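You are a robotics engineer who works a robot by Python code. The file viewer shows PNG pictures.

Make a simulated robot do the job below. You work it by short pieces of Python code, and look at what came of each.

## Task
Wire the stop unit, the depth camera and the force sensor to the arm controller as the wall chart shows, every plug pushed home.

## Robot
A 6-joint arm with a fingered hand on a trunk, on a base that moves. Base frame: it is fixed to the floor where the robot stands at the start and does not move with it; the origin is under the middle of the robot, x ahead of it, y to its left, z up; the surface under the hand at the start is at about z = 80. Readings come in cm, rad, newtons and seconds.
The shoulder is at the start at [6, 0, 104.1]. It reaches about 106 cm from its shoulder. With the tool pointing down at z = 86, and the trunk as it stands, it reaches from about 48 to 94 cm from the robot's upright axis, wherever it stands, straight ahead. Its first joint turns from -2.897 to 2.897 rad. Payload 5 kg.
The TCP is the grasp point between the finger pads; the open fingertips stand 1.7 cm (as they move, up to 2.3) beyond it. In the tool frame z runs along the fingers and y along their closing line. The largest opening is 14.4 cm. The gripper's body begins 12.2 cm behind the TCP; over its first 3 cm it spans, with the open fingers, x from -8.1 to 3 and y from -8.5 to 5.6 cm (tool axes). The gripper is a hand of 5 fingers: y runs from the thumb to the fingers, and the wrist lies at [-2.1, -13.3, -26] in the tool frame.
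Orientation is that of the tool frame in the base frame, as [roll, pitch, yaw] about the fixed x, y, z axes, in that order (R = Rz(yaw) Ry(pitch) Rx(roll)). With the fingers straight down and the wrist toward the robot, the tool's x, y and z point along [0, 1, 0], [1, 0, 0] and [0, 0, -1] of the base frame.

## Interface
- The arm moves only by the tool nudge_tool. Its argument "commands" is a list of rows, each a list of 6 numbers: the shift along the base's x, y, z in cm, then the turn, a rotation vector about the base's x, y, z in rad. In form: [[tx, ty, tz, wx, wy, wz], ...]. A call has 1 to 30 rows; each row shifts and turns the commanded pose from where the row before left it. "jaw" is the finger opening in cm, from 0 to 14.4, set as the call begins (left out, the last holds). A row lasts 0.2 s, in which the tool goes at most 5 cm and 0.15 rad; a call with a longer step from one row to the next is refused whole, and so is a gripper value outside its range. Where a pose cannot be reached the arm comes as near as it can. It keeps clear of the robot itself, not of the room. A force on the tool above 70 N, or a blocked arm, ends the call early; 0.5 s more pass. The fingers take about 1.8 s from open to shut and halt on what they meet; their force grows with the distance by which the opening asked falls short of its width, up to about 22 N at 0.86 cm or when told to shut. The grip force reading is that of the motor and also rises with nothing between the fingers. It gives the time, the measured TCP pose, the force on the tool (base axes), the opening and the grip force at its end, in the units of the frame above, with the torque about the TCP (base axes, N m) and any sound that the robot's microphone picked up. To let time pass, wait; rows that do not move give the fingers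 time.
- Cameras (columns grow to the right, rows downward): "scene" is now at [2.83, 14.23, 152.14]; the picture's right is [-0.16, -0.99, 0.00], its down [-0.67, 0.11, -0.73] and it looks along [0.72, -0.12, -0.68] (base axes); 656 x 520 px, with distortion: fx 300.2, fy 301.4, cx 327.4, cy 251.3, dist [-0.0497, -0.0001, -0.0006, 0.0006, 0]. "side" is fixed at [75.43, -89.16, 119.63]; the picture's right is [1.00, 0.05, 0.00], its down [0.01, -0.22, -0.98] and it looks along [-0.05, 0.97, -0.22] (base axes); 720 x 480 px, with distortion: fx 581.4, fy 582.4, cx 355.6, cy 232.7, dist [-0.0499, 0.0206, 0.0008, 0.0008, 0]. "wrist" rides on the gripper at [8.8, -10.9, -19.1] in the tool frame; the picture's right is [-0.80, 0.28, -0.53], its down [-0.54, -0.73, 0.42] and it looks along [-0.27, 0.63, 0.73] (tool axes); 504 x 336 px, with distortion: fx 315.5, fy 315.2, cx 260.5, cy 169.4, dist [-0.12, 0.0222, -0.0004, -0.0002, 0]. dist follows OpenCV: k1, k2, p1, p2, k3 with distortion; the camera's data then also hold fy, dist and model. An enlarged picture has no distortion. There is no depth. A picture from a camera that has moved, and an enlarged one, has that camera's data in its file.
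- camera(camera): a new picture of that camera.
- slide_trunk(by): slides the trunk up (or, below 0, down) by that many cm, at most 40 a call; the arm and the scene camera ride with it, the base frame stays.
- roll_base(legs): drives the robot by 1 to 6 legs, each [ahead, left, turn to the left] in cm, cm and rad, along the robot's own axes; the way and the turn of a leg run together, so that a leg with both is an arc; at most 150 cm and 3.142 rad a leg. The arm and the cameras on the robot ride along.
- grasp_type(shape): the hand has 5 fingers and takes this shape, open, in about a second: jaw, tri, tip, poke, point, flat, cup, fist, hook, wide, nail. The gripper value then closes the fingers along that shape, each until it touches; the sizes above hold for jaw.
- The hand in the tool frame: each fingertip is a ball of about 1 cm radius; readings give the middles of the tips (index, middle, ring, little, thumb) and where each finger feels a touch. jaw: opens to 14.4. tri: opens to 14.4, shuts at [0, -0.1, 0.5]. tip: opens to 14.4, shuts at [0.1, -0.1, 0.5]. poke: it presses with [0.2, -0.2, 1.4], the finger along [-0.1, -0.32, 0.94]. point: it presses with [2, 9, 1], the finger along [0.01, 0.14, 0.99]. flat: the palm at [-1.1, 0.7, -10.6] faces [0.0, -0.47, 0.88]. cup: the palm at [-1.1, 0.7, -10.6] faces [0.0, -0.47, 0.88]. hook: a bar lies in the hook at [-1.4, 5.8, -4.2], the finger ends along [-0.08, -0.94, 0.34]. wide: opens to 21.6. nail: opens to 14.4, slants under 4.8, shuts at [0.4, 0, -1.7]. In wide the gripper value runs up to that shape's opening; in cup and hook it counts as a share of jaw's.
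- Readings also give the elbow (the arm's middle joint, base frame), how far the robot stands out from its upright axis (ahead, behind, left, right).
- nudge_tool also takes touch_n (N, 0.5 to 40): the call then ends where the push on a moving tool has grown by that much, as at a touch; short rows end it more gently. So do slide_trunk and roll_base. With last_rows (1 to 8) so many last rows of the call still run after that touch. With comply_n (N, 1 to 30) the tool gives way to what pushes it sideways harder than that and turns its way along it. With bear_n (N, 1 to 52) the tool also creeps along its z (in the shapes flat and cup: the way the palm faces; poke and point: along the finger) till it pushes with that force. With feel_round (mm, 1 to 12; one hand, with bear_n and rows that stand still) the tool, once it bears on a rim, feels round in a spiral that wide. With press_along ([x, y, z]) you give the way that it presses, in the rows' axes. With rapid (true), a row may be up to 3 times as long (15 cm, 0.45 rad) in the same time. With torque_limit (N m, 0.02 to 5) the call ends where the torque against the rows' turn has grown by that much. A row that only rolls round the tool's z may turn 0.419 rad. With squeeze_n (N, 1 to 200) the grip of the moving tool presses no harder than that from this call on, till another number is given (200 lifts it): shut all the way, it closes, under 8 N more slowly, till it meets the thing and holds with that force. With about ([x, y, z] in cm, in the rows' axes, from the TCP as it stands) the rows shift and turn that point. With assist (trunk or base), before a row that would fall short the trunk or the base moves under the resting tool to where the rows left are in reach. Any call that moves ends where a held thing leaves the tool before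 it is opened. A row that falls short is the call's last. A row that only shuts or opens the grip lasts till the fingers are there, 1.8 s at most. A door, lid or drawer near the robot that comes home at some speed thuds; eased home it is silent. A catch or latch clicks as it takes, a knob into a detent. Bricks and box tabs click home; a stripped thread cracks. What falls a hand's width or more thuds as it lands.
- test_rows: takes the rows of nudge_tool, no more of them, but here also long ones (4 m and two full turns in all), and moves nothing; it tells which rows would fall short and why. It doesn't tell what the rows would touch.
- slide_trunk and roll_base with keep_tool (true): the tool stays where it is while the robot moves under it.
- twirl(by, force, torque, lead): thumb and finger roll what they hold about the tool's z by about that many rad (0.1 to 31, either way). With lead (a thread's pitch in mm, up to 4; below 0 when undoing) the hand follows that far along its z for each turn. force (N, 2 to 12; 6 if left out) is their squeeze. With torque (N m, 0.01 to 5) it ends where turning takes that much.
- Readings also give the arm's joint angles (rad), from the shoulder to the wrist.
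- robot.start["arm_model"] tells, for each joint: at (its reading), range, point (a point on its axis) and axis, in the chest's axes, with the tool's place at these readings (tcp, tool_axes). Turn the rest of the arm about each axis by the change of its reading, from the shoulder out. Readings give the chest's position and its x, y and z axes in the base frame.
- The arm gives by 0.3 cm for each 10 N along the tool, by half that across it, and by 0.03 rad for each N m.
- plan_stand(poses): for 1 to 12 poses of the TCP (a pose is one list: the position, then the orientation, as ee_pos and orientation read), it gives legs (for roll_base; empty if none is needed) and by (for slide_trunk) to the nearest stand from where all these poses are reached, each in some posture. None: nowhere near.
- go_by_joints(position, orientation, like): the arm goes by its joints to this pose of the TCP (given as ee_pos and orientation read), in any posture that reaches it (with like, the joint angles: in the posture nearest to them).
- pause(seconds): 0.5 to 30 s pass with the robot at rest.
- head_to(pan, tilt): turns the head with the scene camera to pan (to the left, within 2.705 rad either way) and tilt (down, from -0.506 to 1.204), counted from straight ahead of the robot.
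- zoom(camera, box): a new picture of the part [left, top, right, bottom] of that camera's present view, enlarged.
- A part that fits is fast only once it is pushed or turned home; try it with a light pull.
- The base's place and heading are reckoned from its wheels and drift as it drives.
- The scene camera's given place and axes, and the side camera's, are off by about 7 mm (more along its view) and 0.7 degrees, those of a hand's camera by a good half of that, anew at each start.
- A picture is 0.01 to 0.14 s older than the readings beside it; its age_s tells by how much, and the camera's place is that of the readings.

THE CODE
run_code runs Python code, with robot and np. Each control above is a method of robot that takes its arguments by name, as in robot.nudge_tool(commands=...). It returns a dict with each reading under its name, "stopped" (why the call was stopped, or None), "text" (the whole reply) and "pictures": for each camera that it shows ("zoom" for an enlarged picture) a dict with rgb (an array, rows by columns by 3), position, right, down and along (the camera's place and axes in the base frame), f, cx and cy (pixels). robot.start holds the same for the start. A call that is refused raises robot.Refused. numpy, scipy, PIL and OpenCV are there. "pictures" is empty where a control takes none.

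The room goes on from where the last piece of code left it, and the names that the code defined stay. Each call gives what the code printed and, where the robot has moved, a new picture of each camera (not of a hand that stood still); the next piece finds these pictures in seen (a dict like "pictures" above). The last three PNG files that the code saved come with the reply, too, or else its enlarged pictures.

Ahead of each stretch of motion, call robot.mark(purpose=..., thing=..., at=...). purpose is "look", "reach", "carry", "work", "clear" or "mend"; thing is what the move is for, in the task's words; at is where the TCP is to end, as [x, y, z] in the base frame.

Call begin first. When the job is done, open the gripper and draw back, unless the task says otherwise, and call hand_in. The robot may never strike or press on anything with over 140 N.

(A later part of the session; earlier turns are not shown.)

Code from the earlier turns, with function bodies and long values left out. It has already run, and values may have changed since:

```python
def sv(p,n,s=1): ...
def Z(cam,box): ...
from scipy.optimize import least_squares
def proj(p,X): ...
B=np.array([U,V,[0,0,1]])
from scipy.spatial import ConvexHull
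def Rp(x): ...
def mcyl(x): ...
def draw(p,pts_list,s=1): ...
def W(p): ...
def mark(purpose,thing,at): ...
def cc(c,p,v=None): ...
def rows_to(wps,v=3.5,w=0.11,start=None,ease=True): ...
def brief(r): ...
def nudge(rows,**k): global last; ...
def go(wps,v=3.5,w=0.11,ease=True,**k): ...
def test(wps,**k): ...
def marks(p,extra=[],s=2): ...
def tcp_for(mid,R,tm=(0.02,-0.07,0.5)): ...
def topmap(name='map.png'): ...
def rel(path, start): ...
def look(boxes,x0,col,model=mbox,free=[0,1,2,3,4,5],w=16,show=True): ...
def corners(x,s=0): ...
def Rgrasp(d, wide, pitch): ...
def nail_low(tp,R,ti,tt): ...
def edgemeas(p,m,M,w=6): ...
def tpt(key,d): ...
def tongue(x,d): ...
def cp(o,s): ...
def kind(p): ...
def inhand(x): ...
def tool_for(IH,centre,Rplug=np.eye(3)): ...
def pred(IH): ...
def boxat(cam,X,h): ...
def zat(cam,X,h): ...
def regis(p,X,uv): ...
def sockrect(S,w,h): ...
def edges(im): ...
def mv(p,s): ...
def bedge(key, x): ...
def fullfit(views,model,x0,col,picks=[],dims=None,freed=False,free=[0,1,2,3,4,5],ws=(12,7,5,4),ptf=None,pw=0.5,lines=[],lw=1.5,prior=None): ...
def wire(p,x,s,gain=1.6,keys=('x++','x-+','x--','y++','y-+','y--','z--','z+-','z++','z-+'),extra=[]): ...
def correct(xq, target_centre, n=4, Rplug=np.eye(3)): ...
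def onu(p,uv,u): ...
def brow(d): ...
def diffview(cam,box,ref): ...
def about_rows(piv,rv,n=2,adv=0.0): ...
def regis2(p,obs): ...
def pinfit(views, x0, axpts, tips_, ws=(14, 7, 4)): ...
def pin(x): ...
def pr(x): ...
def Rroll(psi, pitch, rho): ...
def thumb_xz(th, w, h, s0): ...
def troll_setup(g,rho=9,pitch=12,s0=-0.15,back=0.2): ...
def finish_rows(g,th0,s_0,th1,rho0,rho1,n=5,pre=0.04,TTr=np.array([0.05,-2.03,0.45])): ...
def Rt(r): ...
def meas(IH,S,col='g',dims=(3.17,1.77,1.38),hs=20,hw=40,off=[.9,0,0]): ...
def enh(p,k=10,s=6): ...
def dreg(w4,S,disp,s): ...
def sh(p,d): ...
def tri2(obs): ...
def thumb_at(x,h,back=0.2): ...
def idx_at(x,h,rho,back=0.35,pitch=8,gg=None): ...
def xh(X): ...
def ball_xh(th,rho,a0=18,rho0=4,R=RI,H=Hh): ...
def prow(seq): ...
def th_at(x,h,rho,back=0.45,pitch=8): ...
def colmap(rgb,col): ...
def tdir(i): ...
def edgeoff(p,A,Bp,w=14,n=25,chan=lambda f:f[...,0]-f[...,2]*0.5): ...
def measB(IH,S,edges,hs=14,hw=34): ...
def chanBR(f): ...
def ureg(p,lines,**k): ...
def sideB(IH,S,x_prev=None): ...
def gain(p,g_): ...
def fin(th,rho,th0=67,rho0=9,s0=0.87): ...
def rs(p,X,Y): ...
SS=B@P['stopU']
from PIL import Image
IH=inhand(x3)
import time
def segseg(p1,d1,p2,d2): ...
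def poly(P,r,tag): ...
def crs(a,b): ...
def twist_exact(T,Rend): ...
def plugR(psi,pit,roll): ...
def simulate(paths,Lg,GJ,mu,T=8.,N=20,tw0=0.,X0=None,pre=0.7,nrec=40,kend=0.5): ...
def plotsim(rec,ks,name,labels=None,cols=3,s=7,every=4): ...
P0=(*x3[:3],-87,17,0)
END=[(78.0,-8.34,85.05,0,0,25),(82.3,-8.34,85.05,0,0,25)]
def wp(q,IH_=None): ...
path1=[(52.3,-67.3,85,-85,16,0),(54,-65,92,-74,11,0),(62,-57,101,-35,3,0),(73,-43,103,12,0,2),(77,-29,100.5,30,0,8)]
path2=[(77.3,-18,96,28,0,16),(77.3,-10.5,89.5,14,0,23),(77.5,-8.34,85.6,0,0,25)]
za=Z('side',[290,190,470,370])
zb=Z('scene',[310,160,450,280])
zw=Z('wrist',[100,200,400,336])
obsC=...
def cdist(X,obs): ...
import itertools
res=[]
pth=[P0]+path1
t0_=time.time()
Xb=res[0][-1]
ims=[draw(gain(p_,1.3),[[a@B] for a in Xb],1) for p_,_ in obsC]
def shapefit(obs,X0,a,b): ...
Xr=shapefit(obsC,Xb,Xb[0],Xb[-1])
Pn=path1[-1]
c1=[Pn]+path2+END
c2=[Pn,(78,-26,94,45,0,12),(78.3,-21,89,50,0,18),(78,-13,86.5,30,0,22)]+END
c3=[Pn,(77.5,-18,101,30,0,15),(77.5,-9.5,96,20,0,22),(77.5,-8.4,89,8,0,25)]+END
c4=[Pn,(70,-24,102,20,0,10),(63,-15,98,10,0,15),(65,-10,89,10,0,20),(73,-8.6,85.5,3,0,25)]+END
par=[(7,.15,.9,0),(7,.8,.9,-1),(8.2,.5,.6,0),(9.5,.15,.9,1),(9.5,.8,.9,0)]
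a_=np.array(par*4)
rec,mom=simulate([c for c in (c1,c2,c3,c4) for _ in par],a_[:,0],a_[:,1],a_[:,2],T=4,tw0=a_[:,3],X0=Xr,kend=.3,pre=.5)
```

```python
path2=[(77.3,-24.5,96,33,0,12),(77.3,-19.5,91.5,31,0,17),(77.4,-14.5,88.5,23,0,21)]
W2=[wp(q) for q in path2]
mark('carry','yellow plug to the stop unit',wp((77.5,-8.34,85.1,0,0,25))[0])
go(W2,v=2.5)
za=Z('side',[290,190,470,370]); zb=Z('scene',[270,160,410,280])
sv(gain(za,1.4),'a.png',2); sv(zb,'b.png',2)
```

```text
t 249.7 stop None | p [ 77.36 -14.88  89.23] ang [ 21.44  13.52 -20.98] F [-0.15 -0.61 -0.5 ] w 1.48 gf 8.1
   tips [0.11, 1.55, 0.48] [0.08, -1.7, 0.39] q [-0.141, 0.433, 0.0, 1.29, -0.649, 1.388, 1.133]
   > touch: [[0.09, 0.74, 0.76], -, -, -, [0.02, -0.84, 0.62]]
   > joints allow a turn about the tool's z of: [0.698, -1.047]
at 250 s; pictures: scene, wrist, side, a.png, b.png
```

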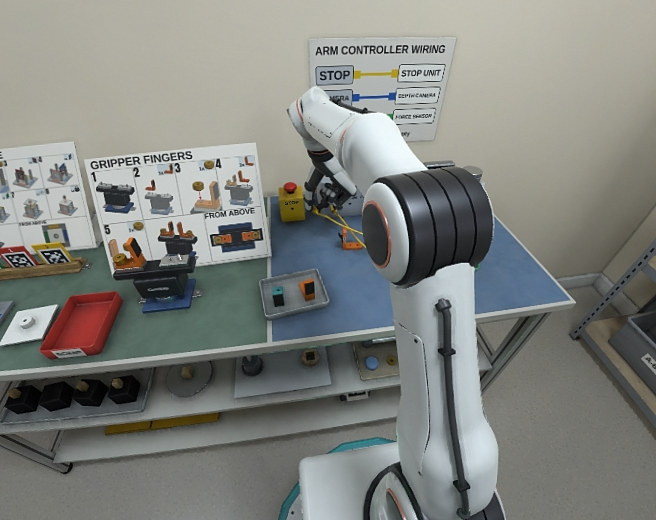

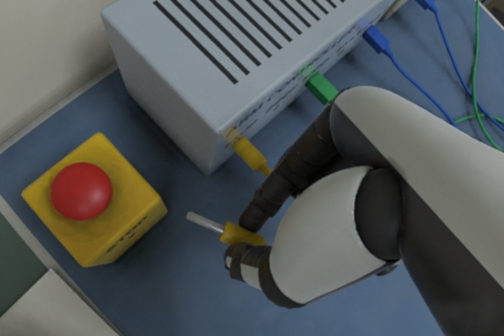

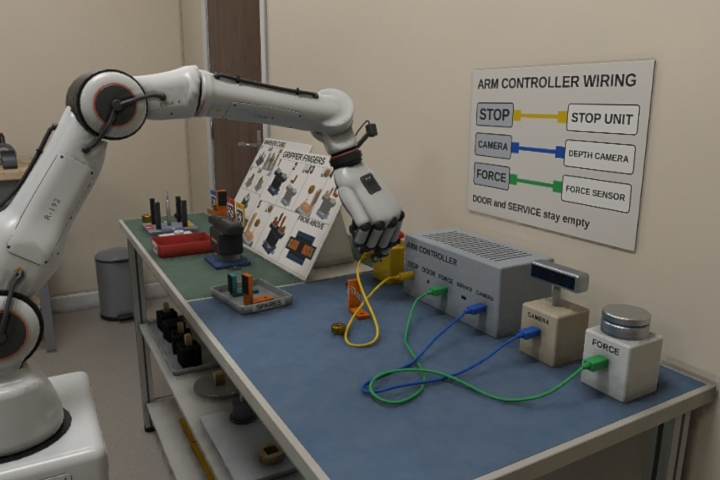

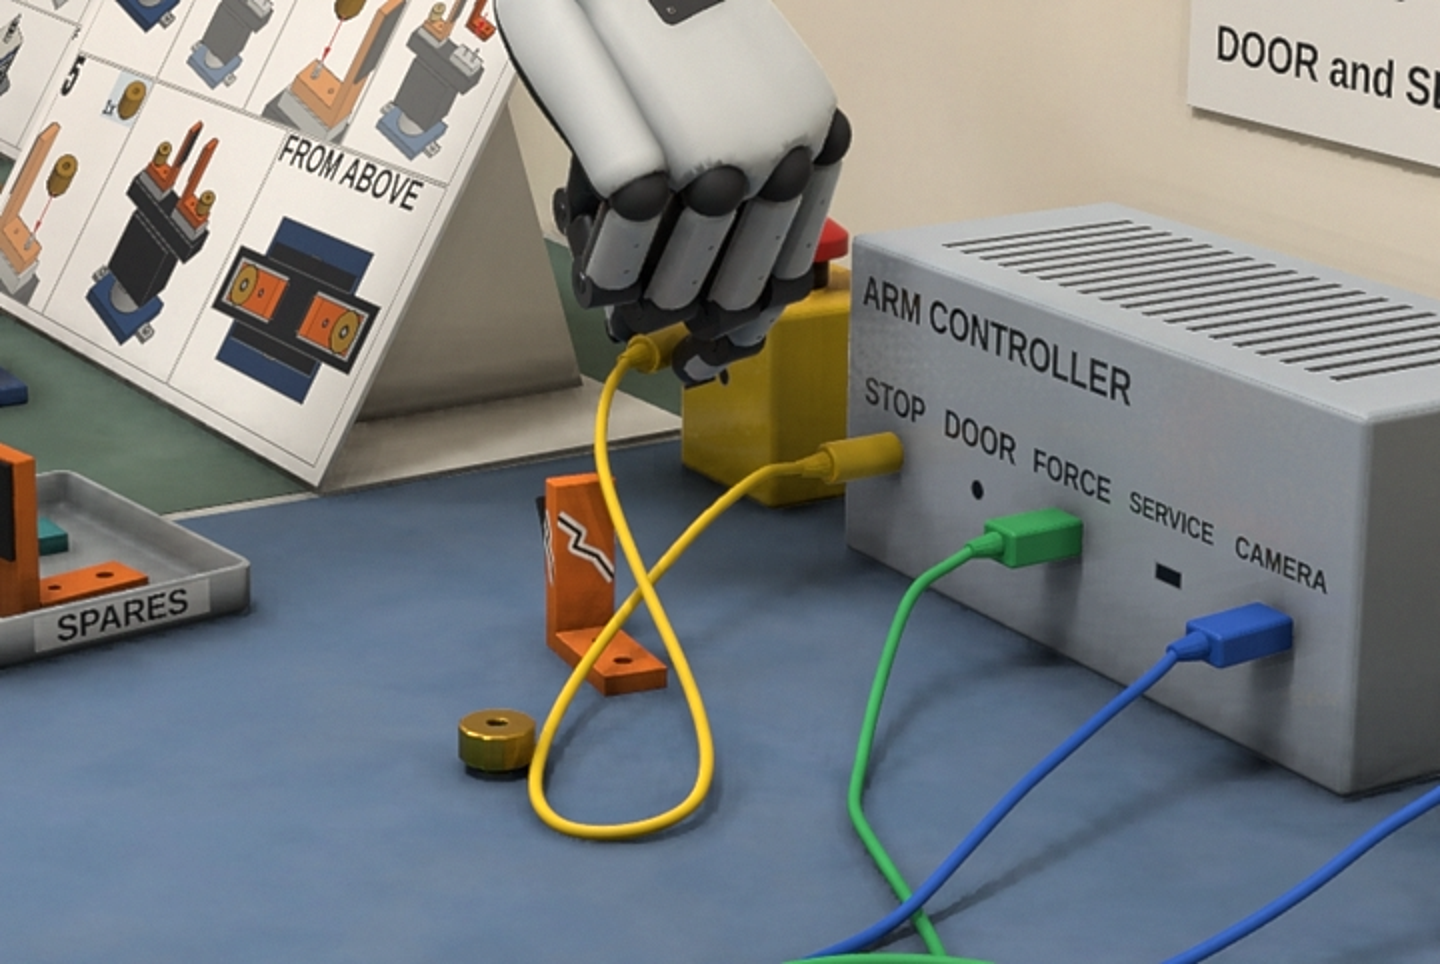

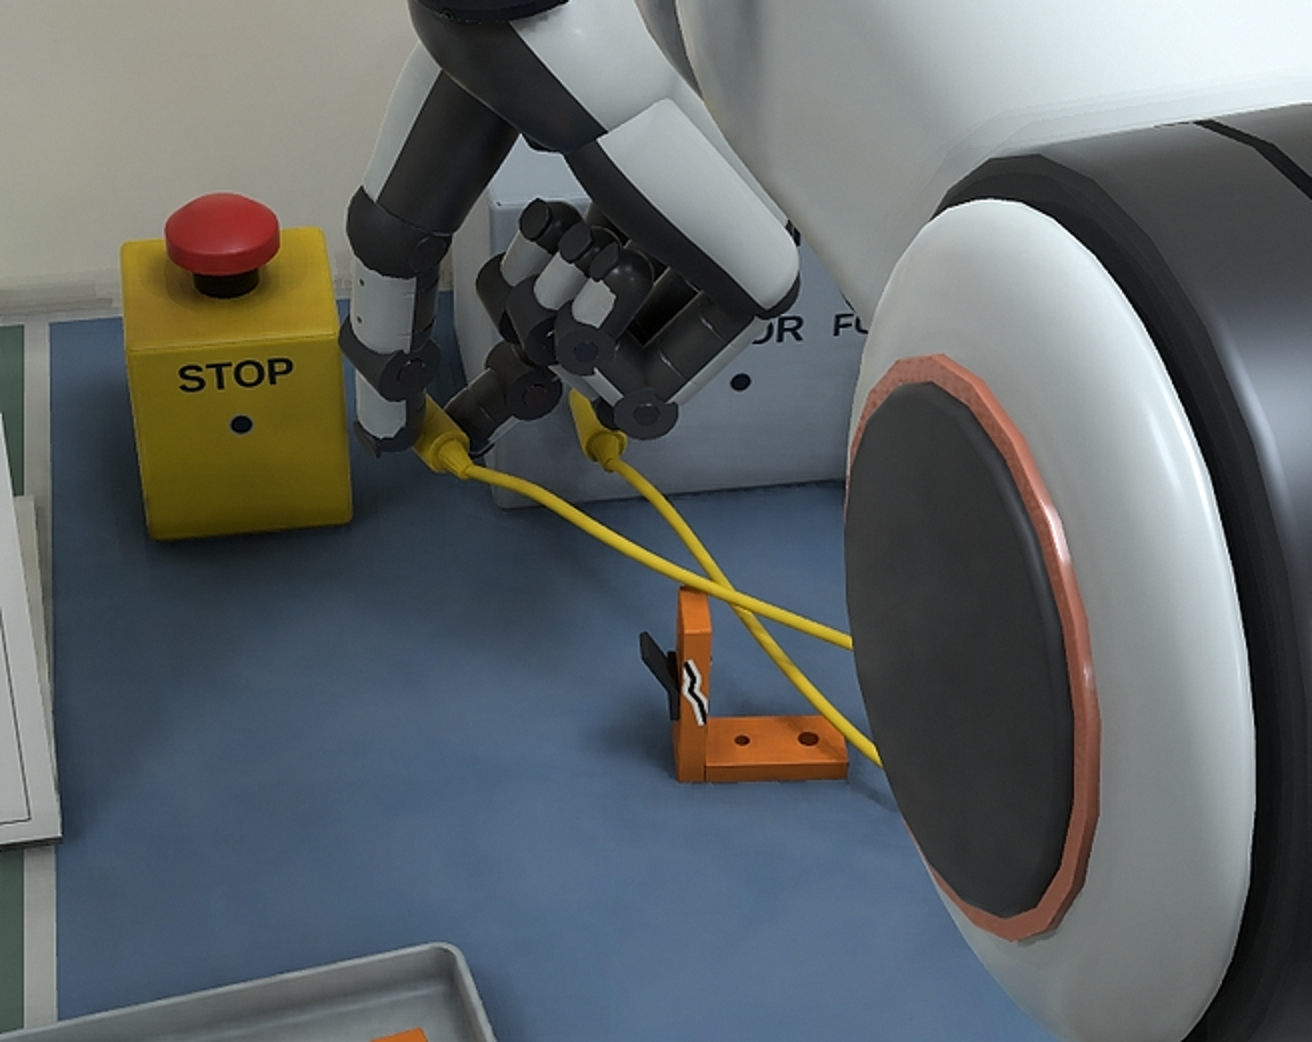

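```python
zac,zbc=cc('side',za),cc('scene',zb)
obs2=[(zac,[(810,462),(770,470),(730,497),(690,540),(650,580),(610,632),(570,692),(545,740),(535,785),(550,820),(600,833),(660,822),(695,797),(707,760),(697,705),(675,648),(645,585),(620,525),(603,470),(601,430),(610,385),(628,357)]),
(zbc,[(615,465),(660,505),(700,555),(740,612),(790,672),(840,725),(875,757),(850,641),(800,625),(740,600),(680,575),(620,545),(570,515),(520,487),(475,473)])]
xp=pred(IH);rear=xp[:3]-2.7*Rp(xp)[:,0]
X0=Xr.copy()
X0[10:]=np.array([(60,-38,80.4),(61,-40,80.4),(64,-40.5,80.5),(66.5,-38,80.8),(68.3,-35,81.5),(69.7,-31,82.5),(70.7,-27.5,84),(71.5,-24,85.5),(72.2,-21,87),(73.2,-18,88),rear])
Xr2=shapefit(obs2,X0,Xr[0],rear);print(Xr2.round(1))
d2=lambda a:(np.array(a)+.5)/2-.5
print('top far right',tri2([(zac,d2((613,478))),(zbc,d2((705,587)))]))
print('top near right',tri2([(zac,d2((553,484))),(zbc,d2((711,630)))]))
print('foot far',tri2([(zac,d2((666,668))),(zbc,d2((843,716)))]))
z1=Z('side',[350,265,385,300]);z2=Z('scene',[335,218,362,245]);sv(gain(z1,1.4),'a.png',1);sv(z2,'b.png',1)
```

```text
rms 0.08978842372639274 L 57.26703934519025
[[ 79.7 -20.8  85. ]
 [ 77.  -21.8  85.5]
 [ 74.6 -23.   84.8]
 [ 72.2 -24.3  83.9]
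 [ 69.7 -25.4  82.9]
 [ 67.5 -26.9  82. ]
 [ 65.3 -28.7  81.3]
 [ 63.3 -30.7  80.8]
 [ 61.6 -33.   80.5]
 [ 60.8 -35.7  80.3]
 [ 62.3 -38.1  80.3]
 [ 65.  -37.5  80.8]
 [ 66.9 -35.4  81.5]
 [ 67.7 -32.8  82.5]
 [ 68.3 -30.2  83.5]
 [ 68.9 -27.6  84.6]
 [ 69.5 -25.   85.5]
 [ 70.2 -22.4  86.4]
 [ 71.4 -20.   87.6]
 [ 73.1 -17.8  88.4]
 [ 74.9 -15.6  88.6]]
top far right (array([ 70.58, -22.41,  86.42]), array([-0.1,  0.1, -0. , -0.1]))
top near right (array([ 68.28, -22.15,  86.5 ]), array([ 0.2, -0.3,  0. ,  0.3]))
foot far (array([ 70.03, -27.21,  80.86]), array([-0.1,  0.1, -0. , -0.1]))
at 250 s; pictures: a.png, b.png
```

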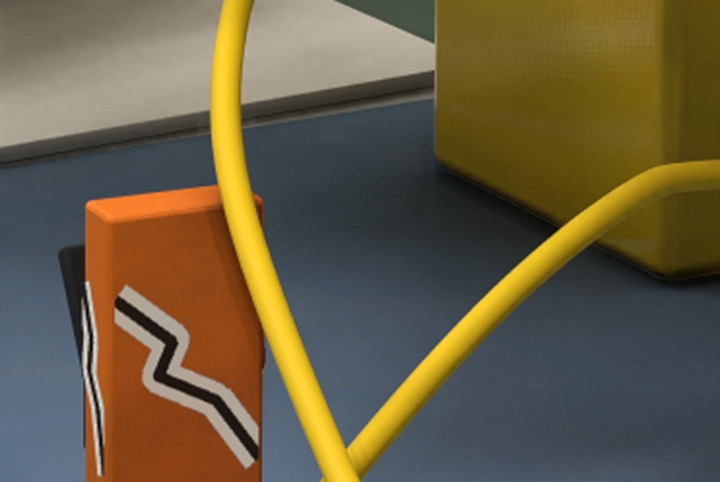

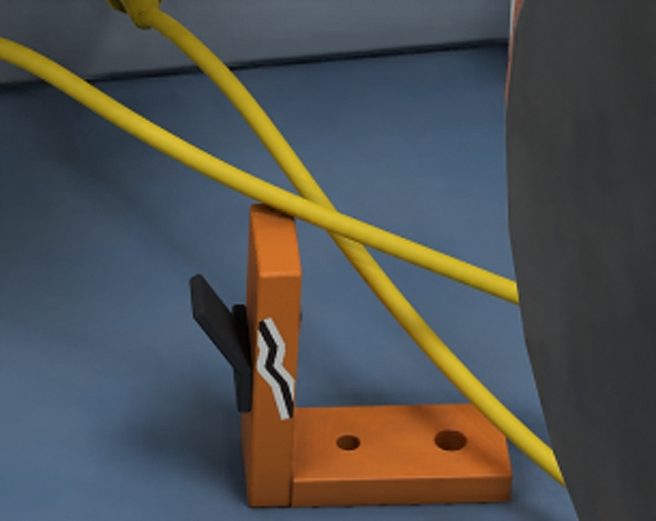

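```python
wq=zat('wrist',pred(IH)[:3]+[1.5,0,0],45); sq=zat('side',pred(IH)[:3],16)
xq=np.r_[pred(IH),3.25,1.62]
Image.fromarray(draw(gain(wq,1.4),[mcyl(xq),pin(xq)],2)).save('c.png')
print(xq)
c=xq[:3]
pa=[(78.5,c[1]+.05,c[2]+.1,23,0,21),(79.0,c[1]+.2,c[2]-.5,24,0,21),(79.0,c[1]+.6,86.6,24,0,21.5)]
Wa=[wp(q) for q in pa]
mark('carry','yellow plug to the stop unit',wp((78.6,-8.34,85.1,0,0,25))[0])
go(Wa,v=0.8,touch_n=4)
za=Z('side',[320,230,440,350]); zb=Z('scene',[275,180,375,260])
sv(gain(za,1.4),'a.png',2); sv(zb,'b.png',2)
```

```text
[ 77.41 -14.58  88.57  21.18  -0.48  23.32   3.25   1.62]
t 251.6 stop None | p [ 78.92 -14.27  87.27] ang [ 21.75  12.96 -20.96] F [-0.77 -1.05  0.2 ] w 1.36 gf 7.8
   tips [0.07, 1.49, 0.53] [0.12, -1.74, 0.32] q [-0.147, 0.499, 0.0, 1.239, -0.649, 1.379, 1.134]
   > touch: [[0.14, 0.77, 0.76], -, -, -, [-0.02, -0.81, 0.67]]
   > joints allow a turn about the tool's z of: [0.698, -1.047]
at 252 s; pictures: scene, wrist, side, c.png, a.png, b.png
```

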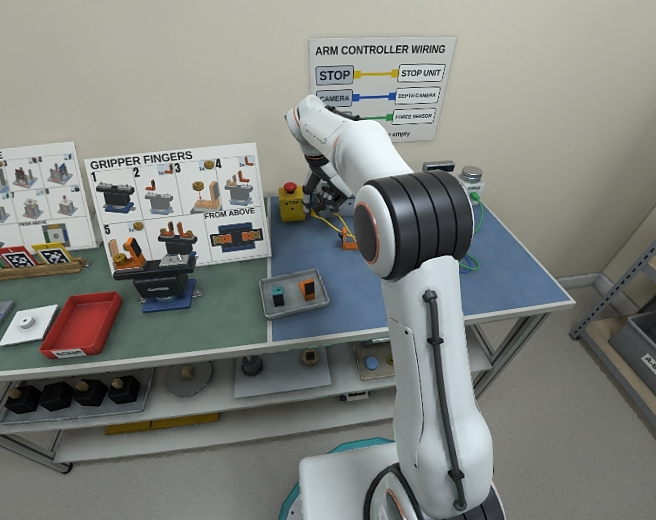

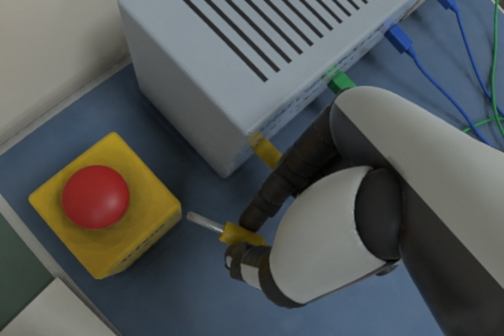

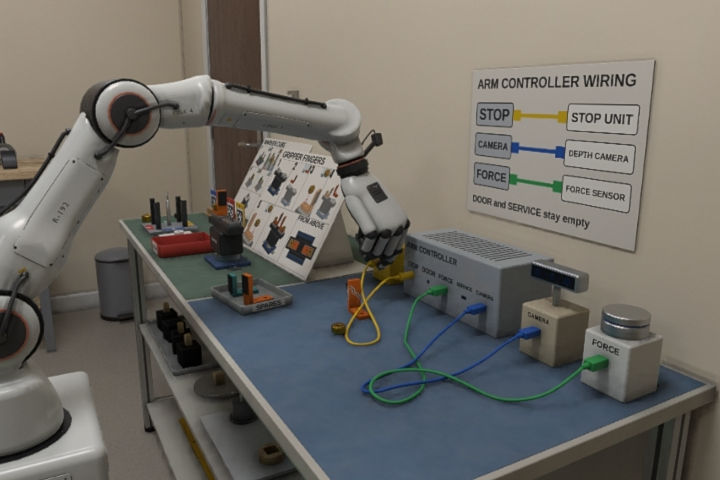

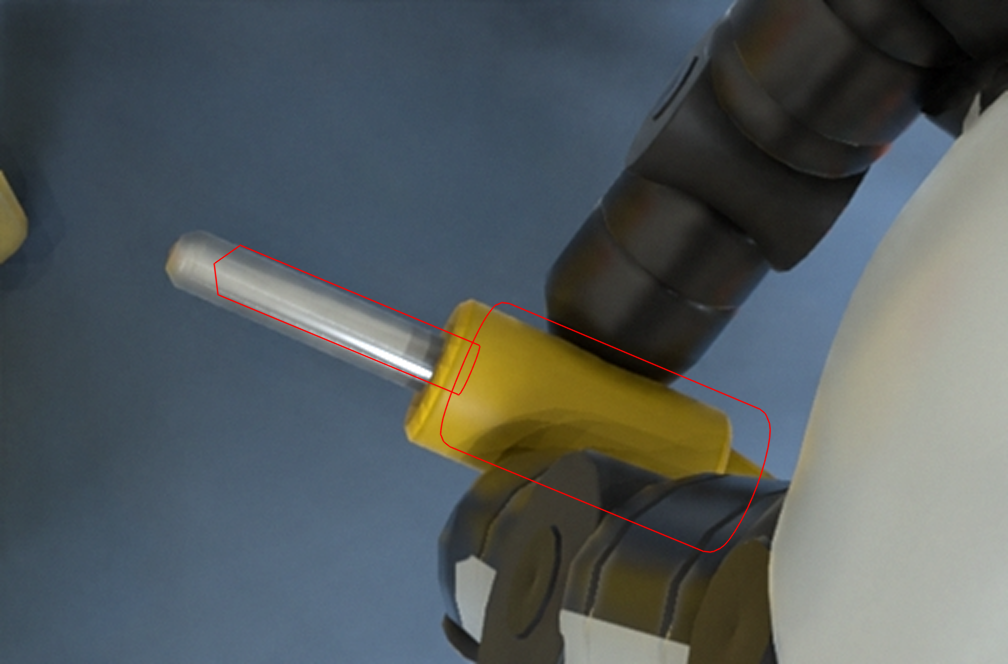

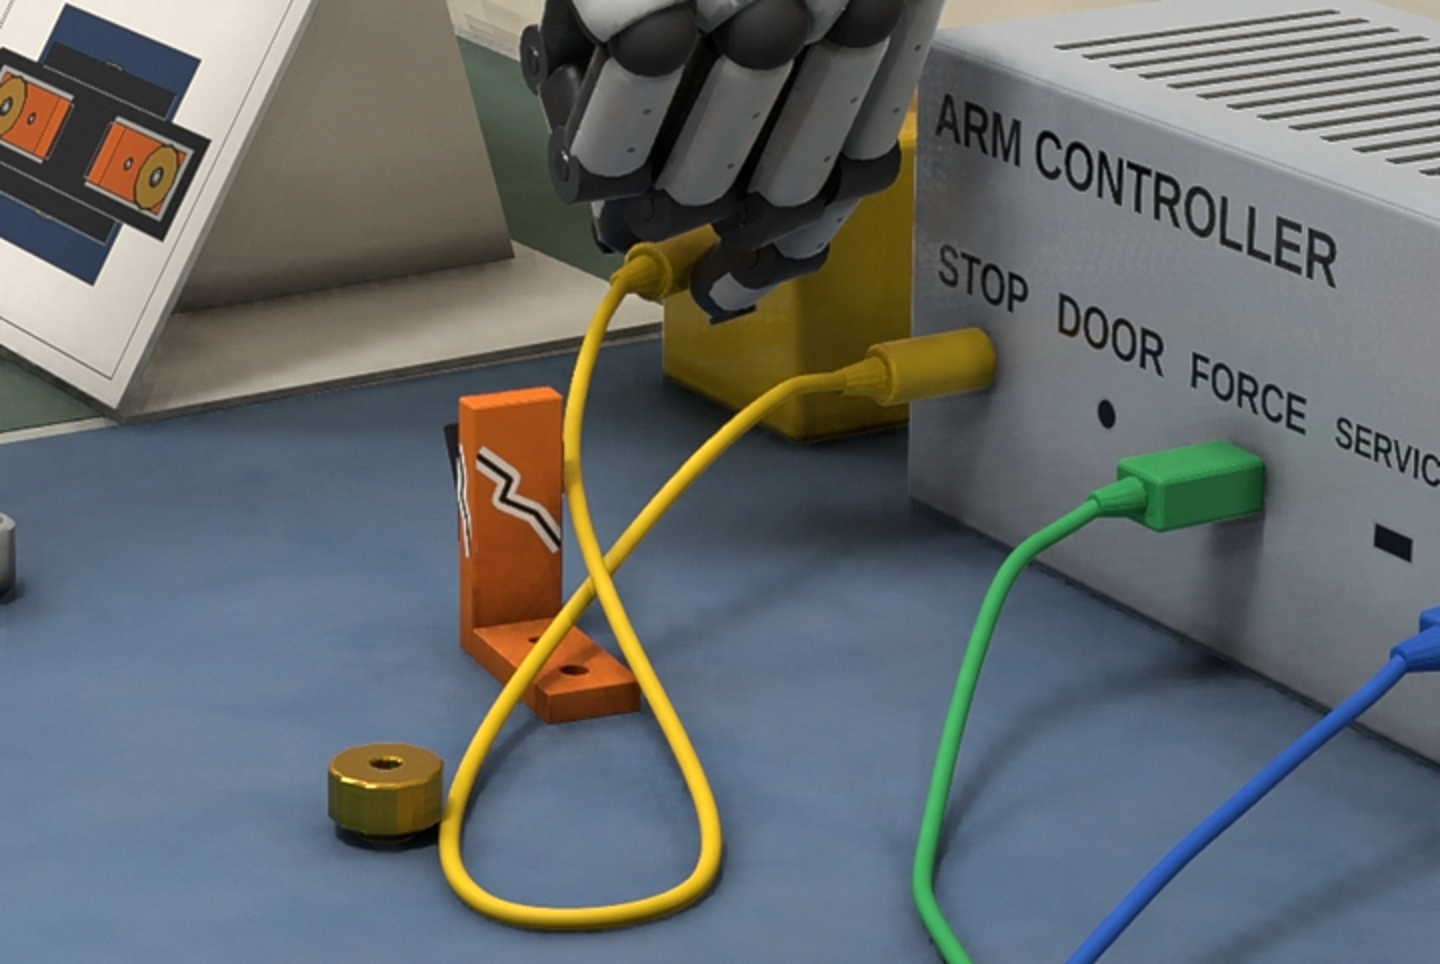

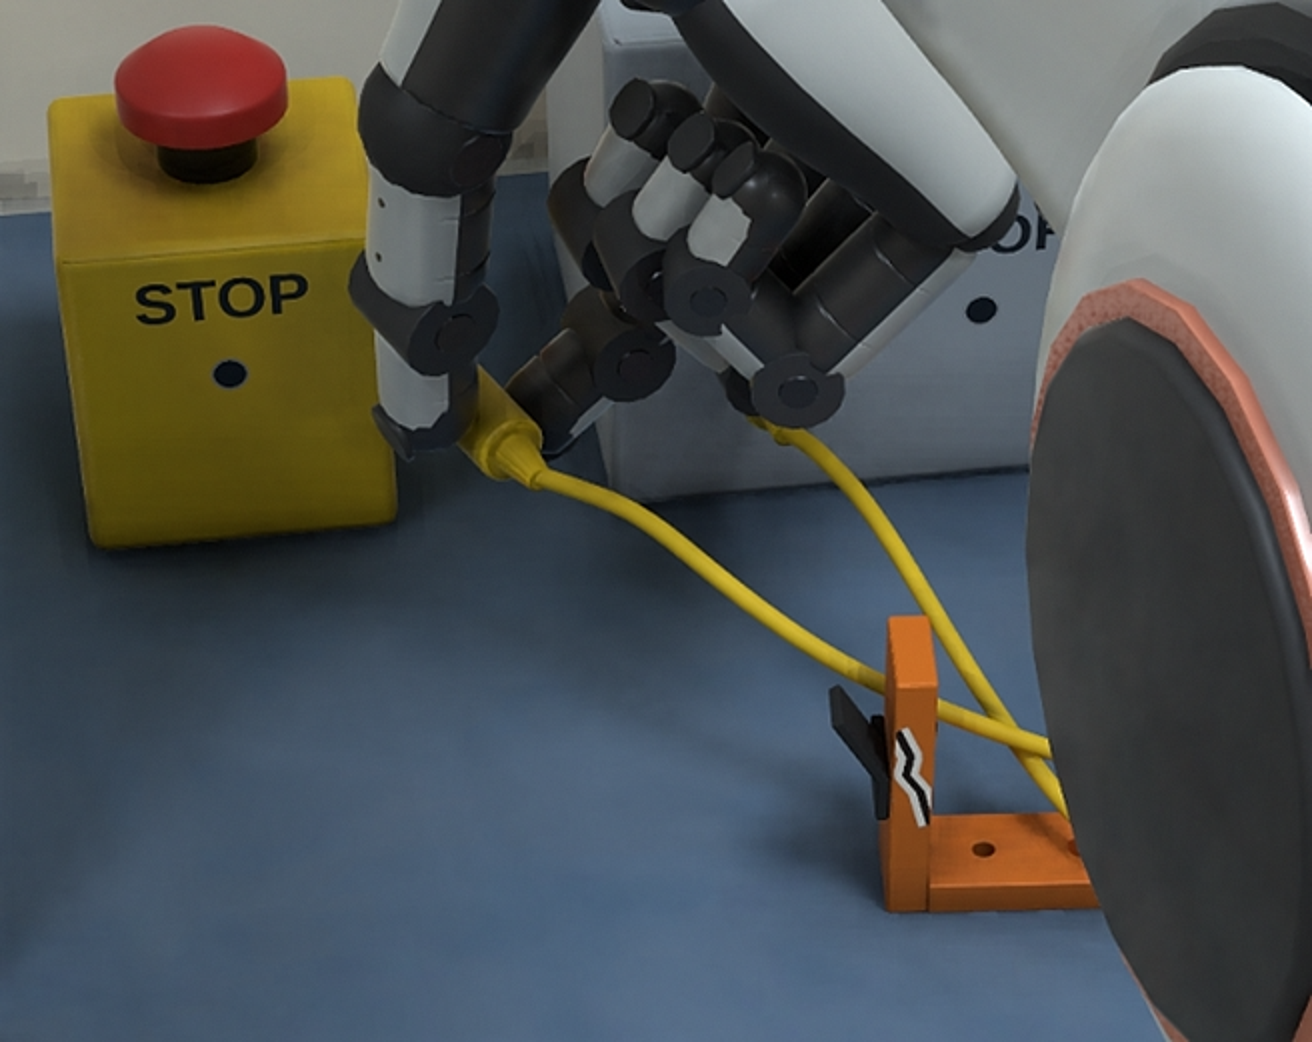

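```python
xp=pred(IH)
w4=zat('wrist',(xp[:3]+SS)/2+[0,-.8,0],62); s4=zat('side',xp[:3]+[0,0,0],16); c4=zat('scene',(xp[:3]+SS)/2+[0,-1,0],20)
xq=np.r_[xp,3.25,1.62]
Image.fromarray(draw(gain(w4,1.6),[mcyl(xq),pin(xq),[W(SS)]],2)).save('a.png')
Image.fromarray(draw(gain(s4,1.8),[mcyl(xq),pin(xq),[W(SS)]],1)).save('b.png')
Image.fromarray(draw(gain(c4,1.5),[mcyl(xq),pin(xq),[W(SS)]],2)).save('c.png')
print(xq)
```

```text
[ 78.96 -13.97  86.61  21.18   0.04  23.82   3.25   1.62]
at 252 s; pictures: a.png, b.png, c.png
```

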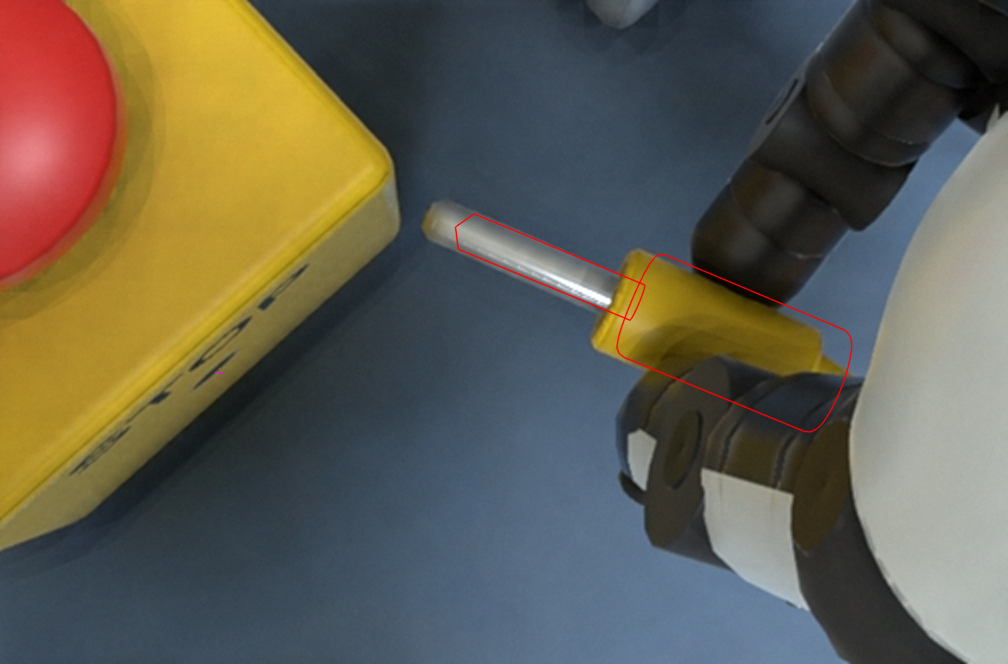

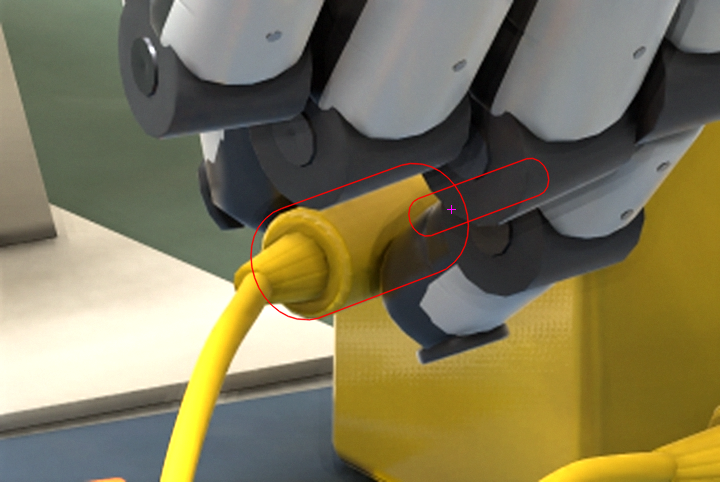

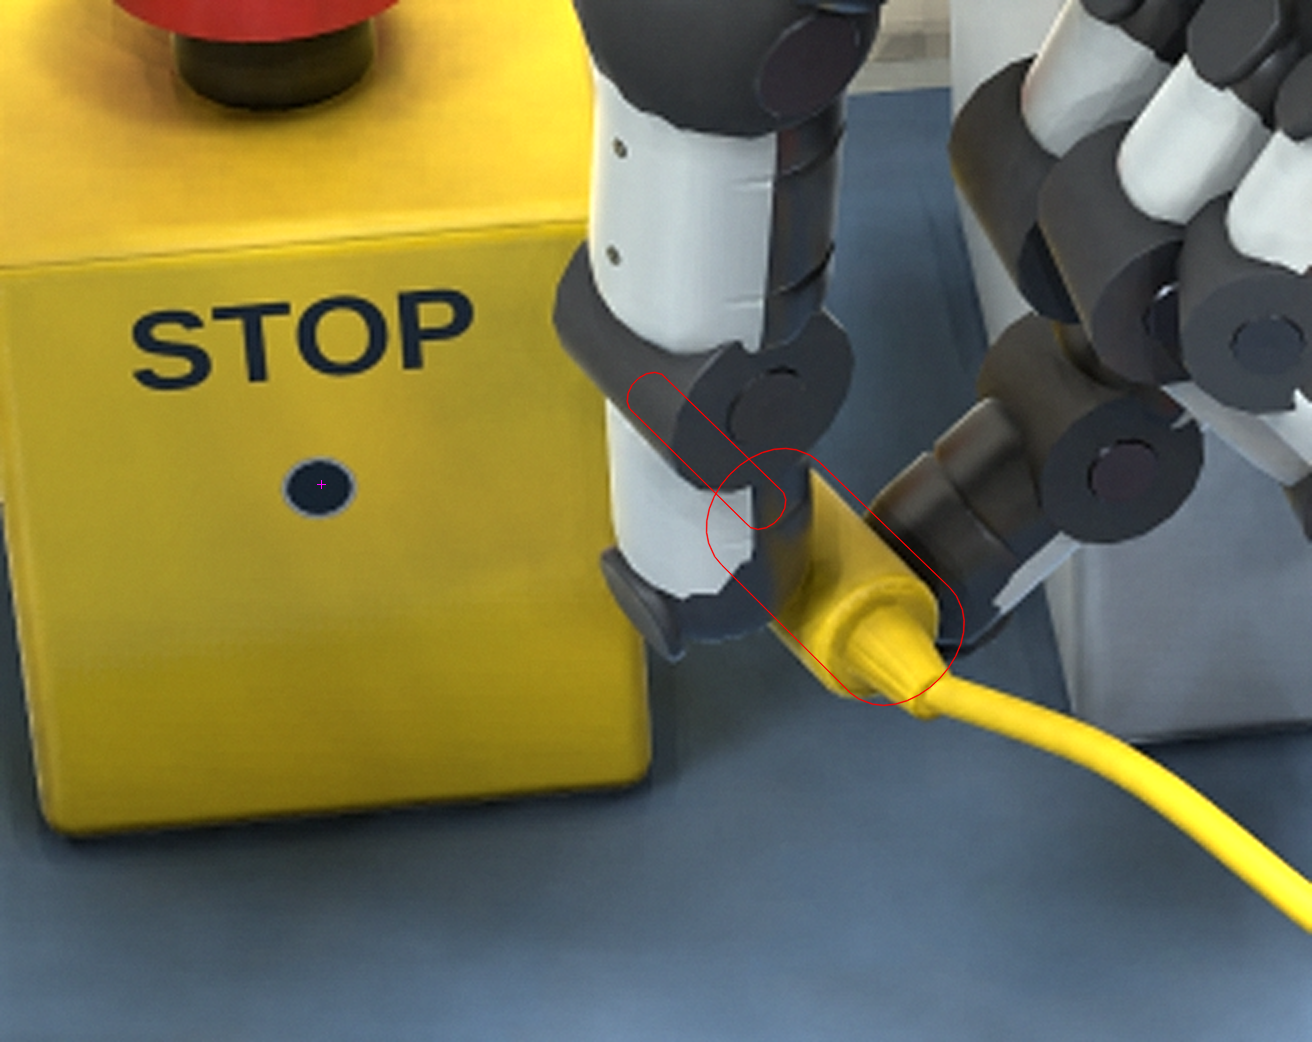

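```python
dpos=dreg(w4,SS,(209,376),2); w4r=sh(w4,dpos)
dps=dreg(c4,SS,(319,488),2); c4r=sh(c4,dps)
dd2=lambda a,s=2:(np.array(a,float)+.5)/s-.5
def cylfit(views,x0,axpts,tips_,rims):
    # rims: (view, pixel on the body's outline)
    def f(y):
        x=np.r_[y[:3],0,y[3],y[4],3.25,1.62];d=Rp(x)[:,0];e_=[]
        for vi,uv in axpts:
            a,b=proj(views[vi],np.array([x[:3]-3*d,x[:3]+5*d])@B);n=np.array([b[1]-a[1],a[0]-b[0]]);n/=np.linalg.norm(n);e_.append((uv-a)@n*sc_[vi])
        for vi,uv,s in tips_: e_+=list((proj(views[vi],(x[:3]+s*d)@B)-uv)*sc_[vi])
        for vi,uv in rims:
            Q=proj(views[vi],mcyl(x));h=ConvexHull(Q).equations;e_.append((h[:,:2]@uv+h[:,2]).max()*sc_[vi])
        return e_
    sc_=[np.linalg.norm(W(x0[:3])-v['position'])/v['f'] for v in views]
    s=least_squares(f,np.r_[x0[:3],x0[4:6]],x_scale=[.1,.1,.1,1,1],diff_step=1e-5);x=np.r_[s.x[:3],0,s.x[3:],3.25,1.62];print('fit',x,'\nres',np.round(s.fun,2));return x
x4=cylfit([w4r,s4,c4r],xq,[(0,dd2((606,292))),(0,dd2((450,224)))],[(0,dd2((424,213)),4.62)],
 [(0,dd2(a)) for a in [(650,251),(810,324),(602,355),(640,374),(603,300),(620,266)]]+[(1,np.array(a,float)) for a in [(300,209),(330,201),(330,316),(375,297),(266,228),(310,318)]]+[(2,dd2(a)) for a in [(815,472),(865,520),(920,577),(780,633),(825,682),(855,696),(937,610)]])
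Image.fromarray(draw(gain(w4r,1.6),[mcyl(x4),pin(x4),[W(SS)]],2)).save('a.png')
Image.fromarray(draw(gain(s4,1.8),[mcyl(x4),pin(x4),[W(SS)]],1)).save('b.png')
Image.fromarray(draw(gain(c4r,1.5),[mcyl(x4),pin(x4),[W(SS)]],2)).save('c.png')
print('tip',x4[:3]+4.62*Rp(x4)[:,0])
```

```text
reg [ 0.14 -0.06]
reg [ 0.02 -0.05]
fit [ 79.23 -13.85  86.51   0.     1.08  22.02   3.25   1.62] 
res [-0.04 -0.   -0.   -0.01  0.05  0.04  0.02  0.05 -0.01 -0.02 -0.05 -0.07 -0.01 -0.06  0.03 -0.01 -0.03 -0.01 -0.02 -0.03 -0.01 -0.06 -0.07]
tip [ 83.52 -12.11  86.42]
at 252 s; pictures: a.png, b.png, c.png
```

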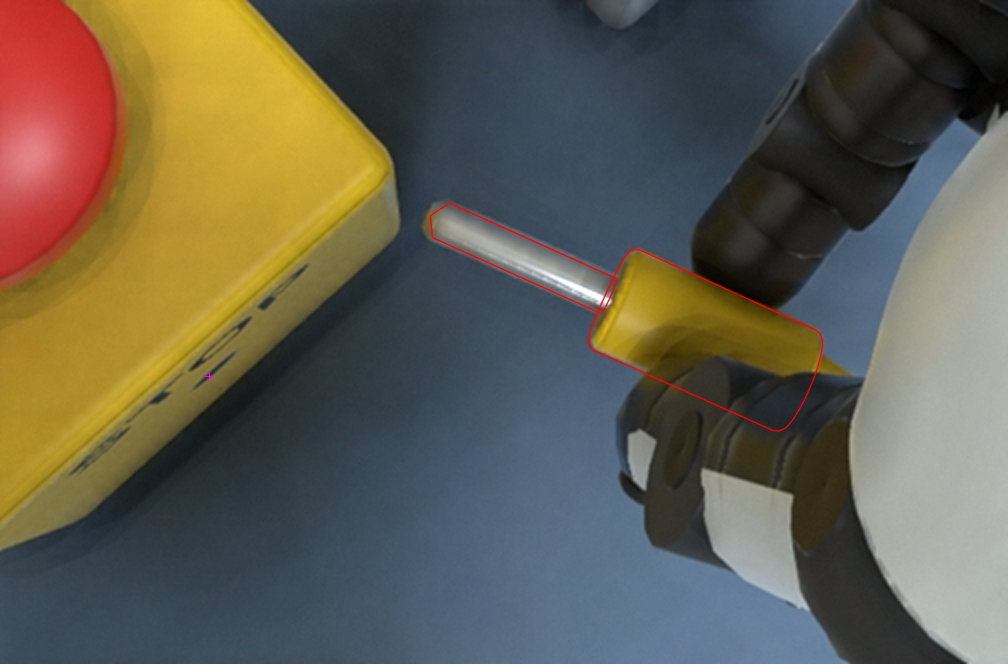

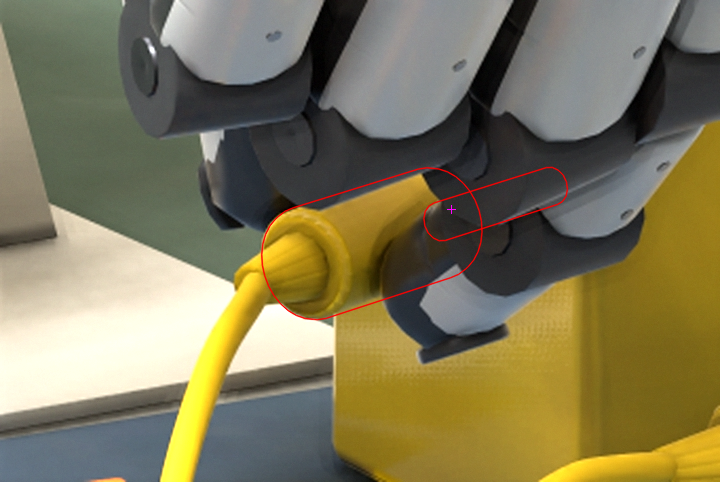

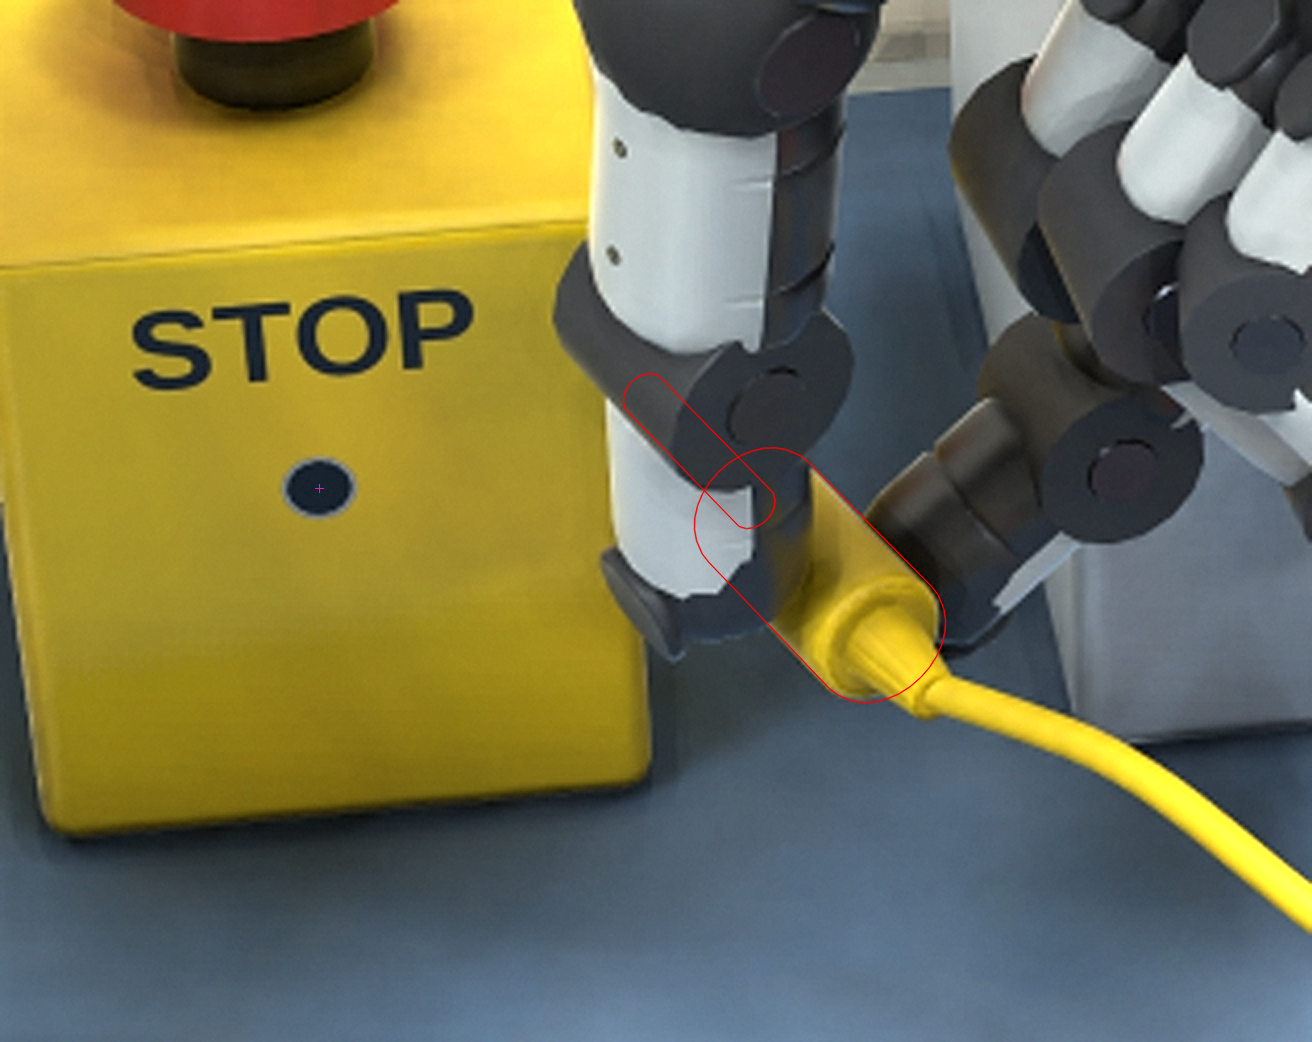

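```python
x4r=x4.copy(); x4r[3]=21
IH=inhand(x4r)
def bytip(t,psi,roll=21,pit=0):
    R_=plugR([psi],[pit],[roll])[0];return tool_for(IH,np.array(t)-4.62*R_[:,0],R_)
Wb=[bytip((83.3,-11.5,85.7),21.5),bytip((83.3,-10.4,85.15),18),bytip((83.3,-9.5,85.05),13)]
go(Wb,v=0.9,w=0.05,touch_n=4)
za=Z('side',[320,230,440,350]); zb=Z('scene',[275,180,375,260])
sv(gain(za,1.4),'a.png',2); sv(zb,'b.png',2)
```

```text
in tool [0.26 0.01 0.89] [-180.    -14.07    0.13]
t 253.8 stop None | p [ 78.52 -10.84  85.76] ang [ 13.07  14.02 -21.1 ] F [-0.41 -1.04  0.4 ] w 1.36 gf 7.8
   tips [0.14, 1.52, 0.45] [0.01, -1.71, 0.45] q [-0.222, 0.503, 0.0, 1.272, -0.705, 1.395, 1.384]
   > touch: [[0.08, 0.71, 0.68], -, -, -, [-0.03, -0.8, 0.63]]
   > joints allow a turn about the tool's z of: [0.698, -1.047]
at 254 s; pictures: scene, wrist, side, a.png, b.png
```

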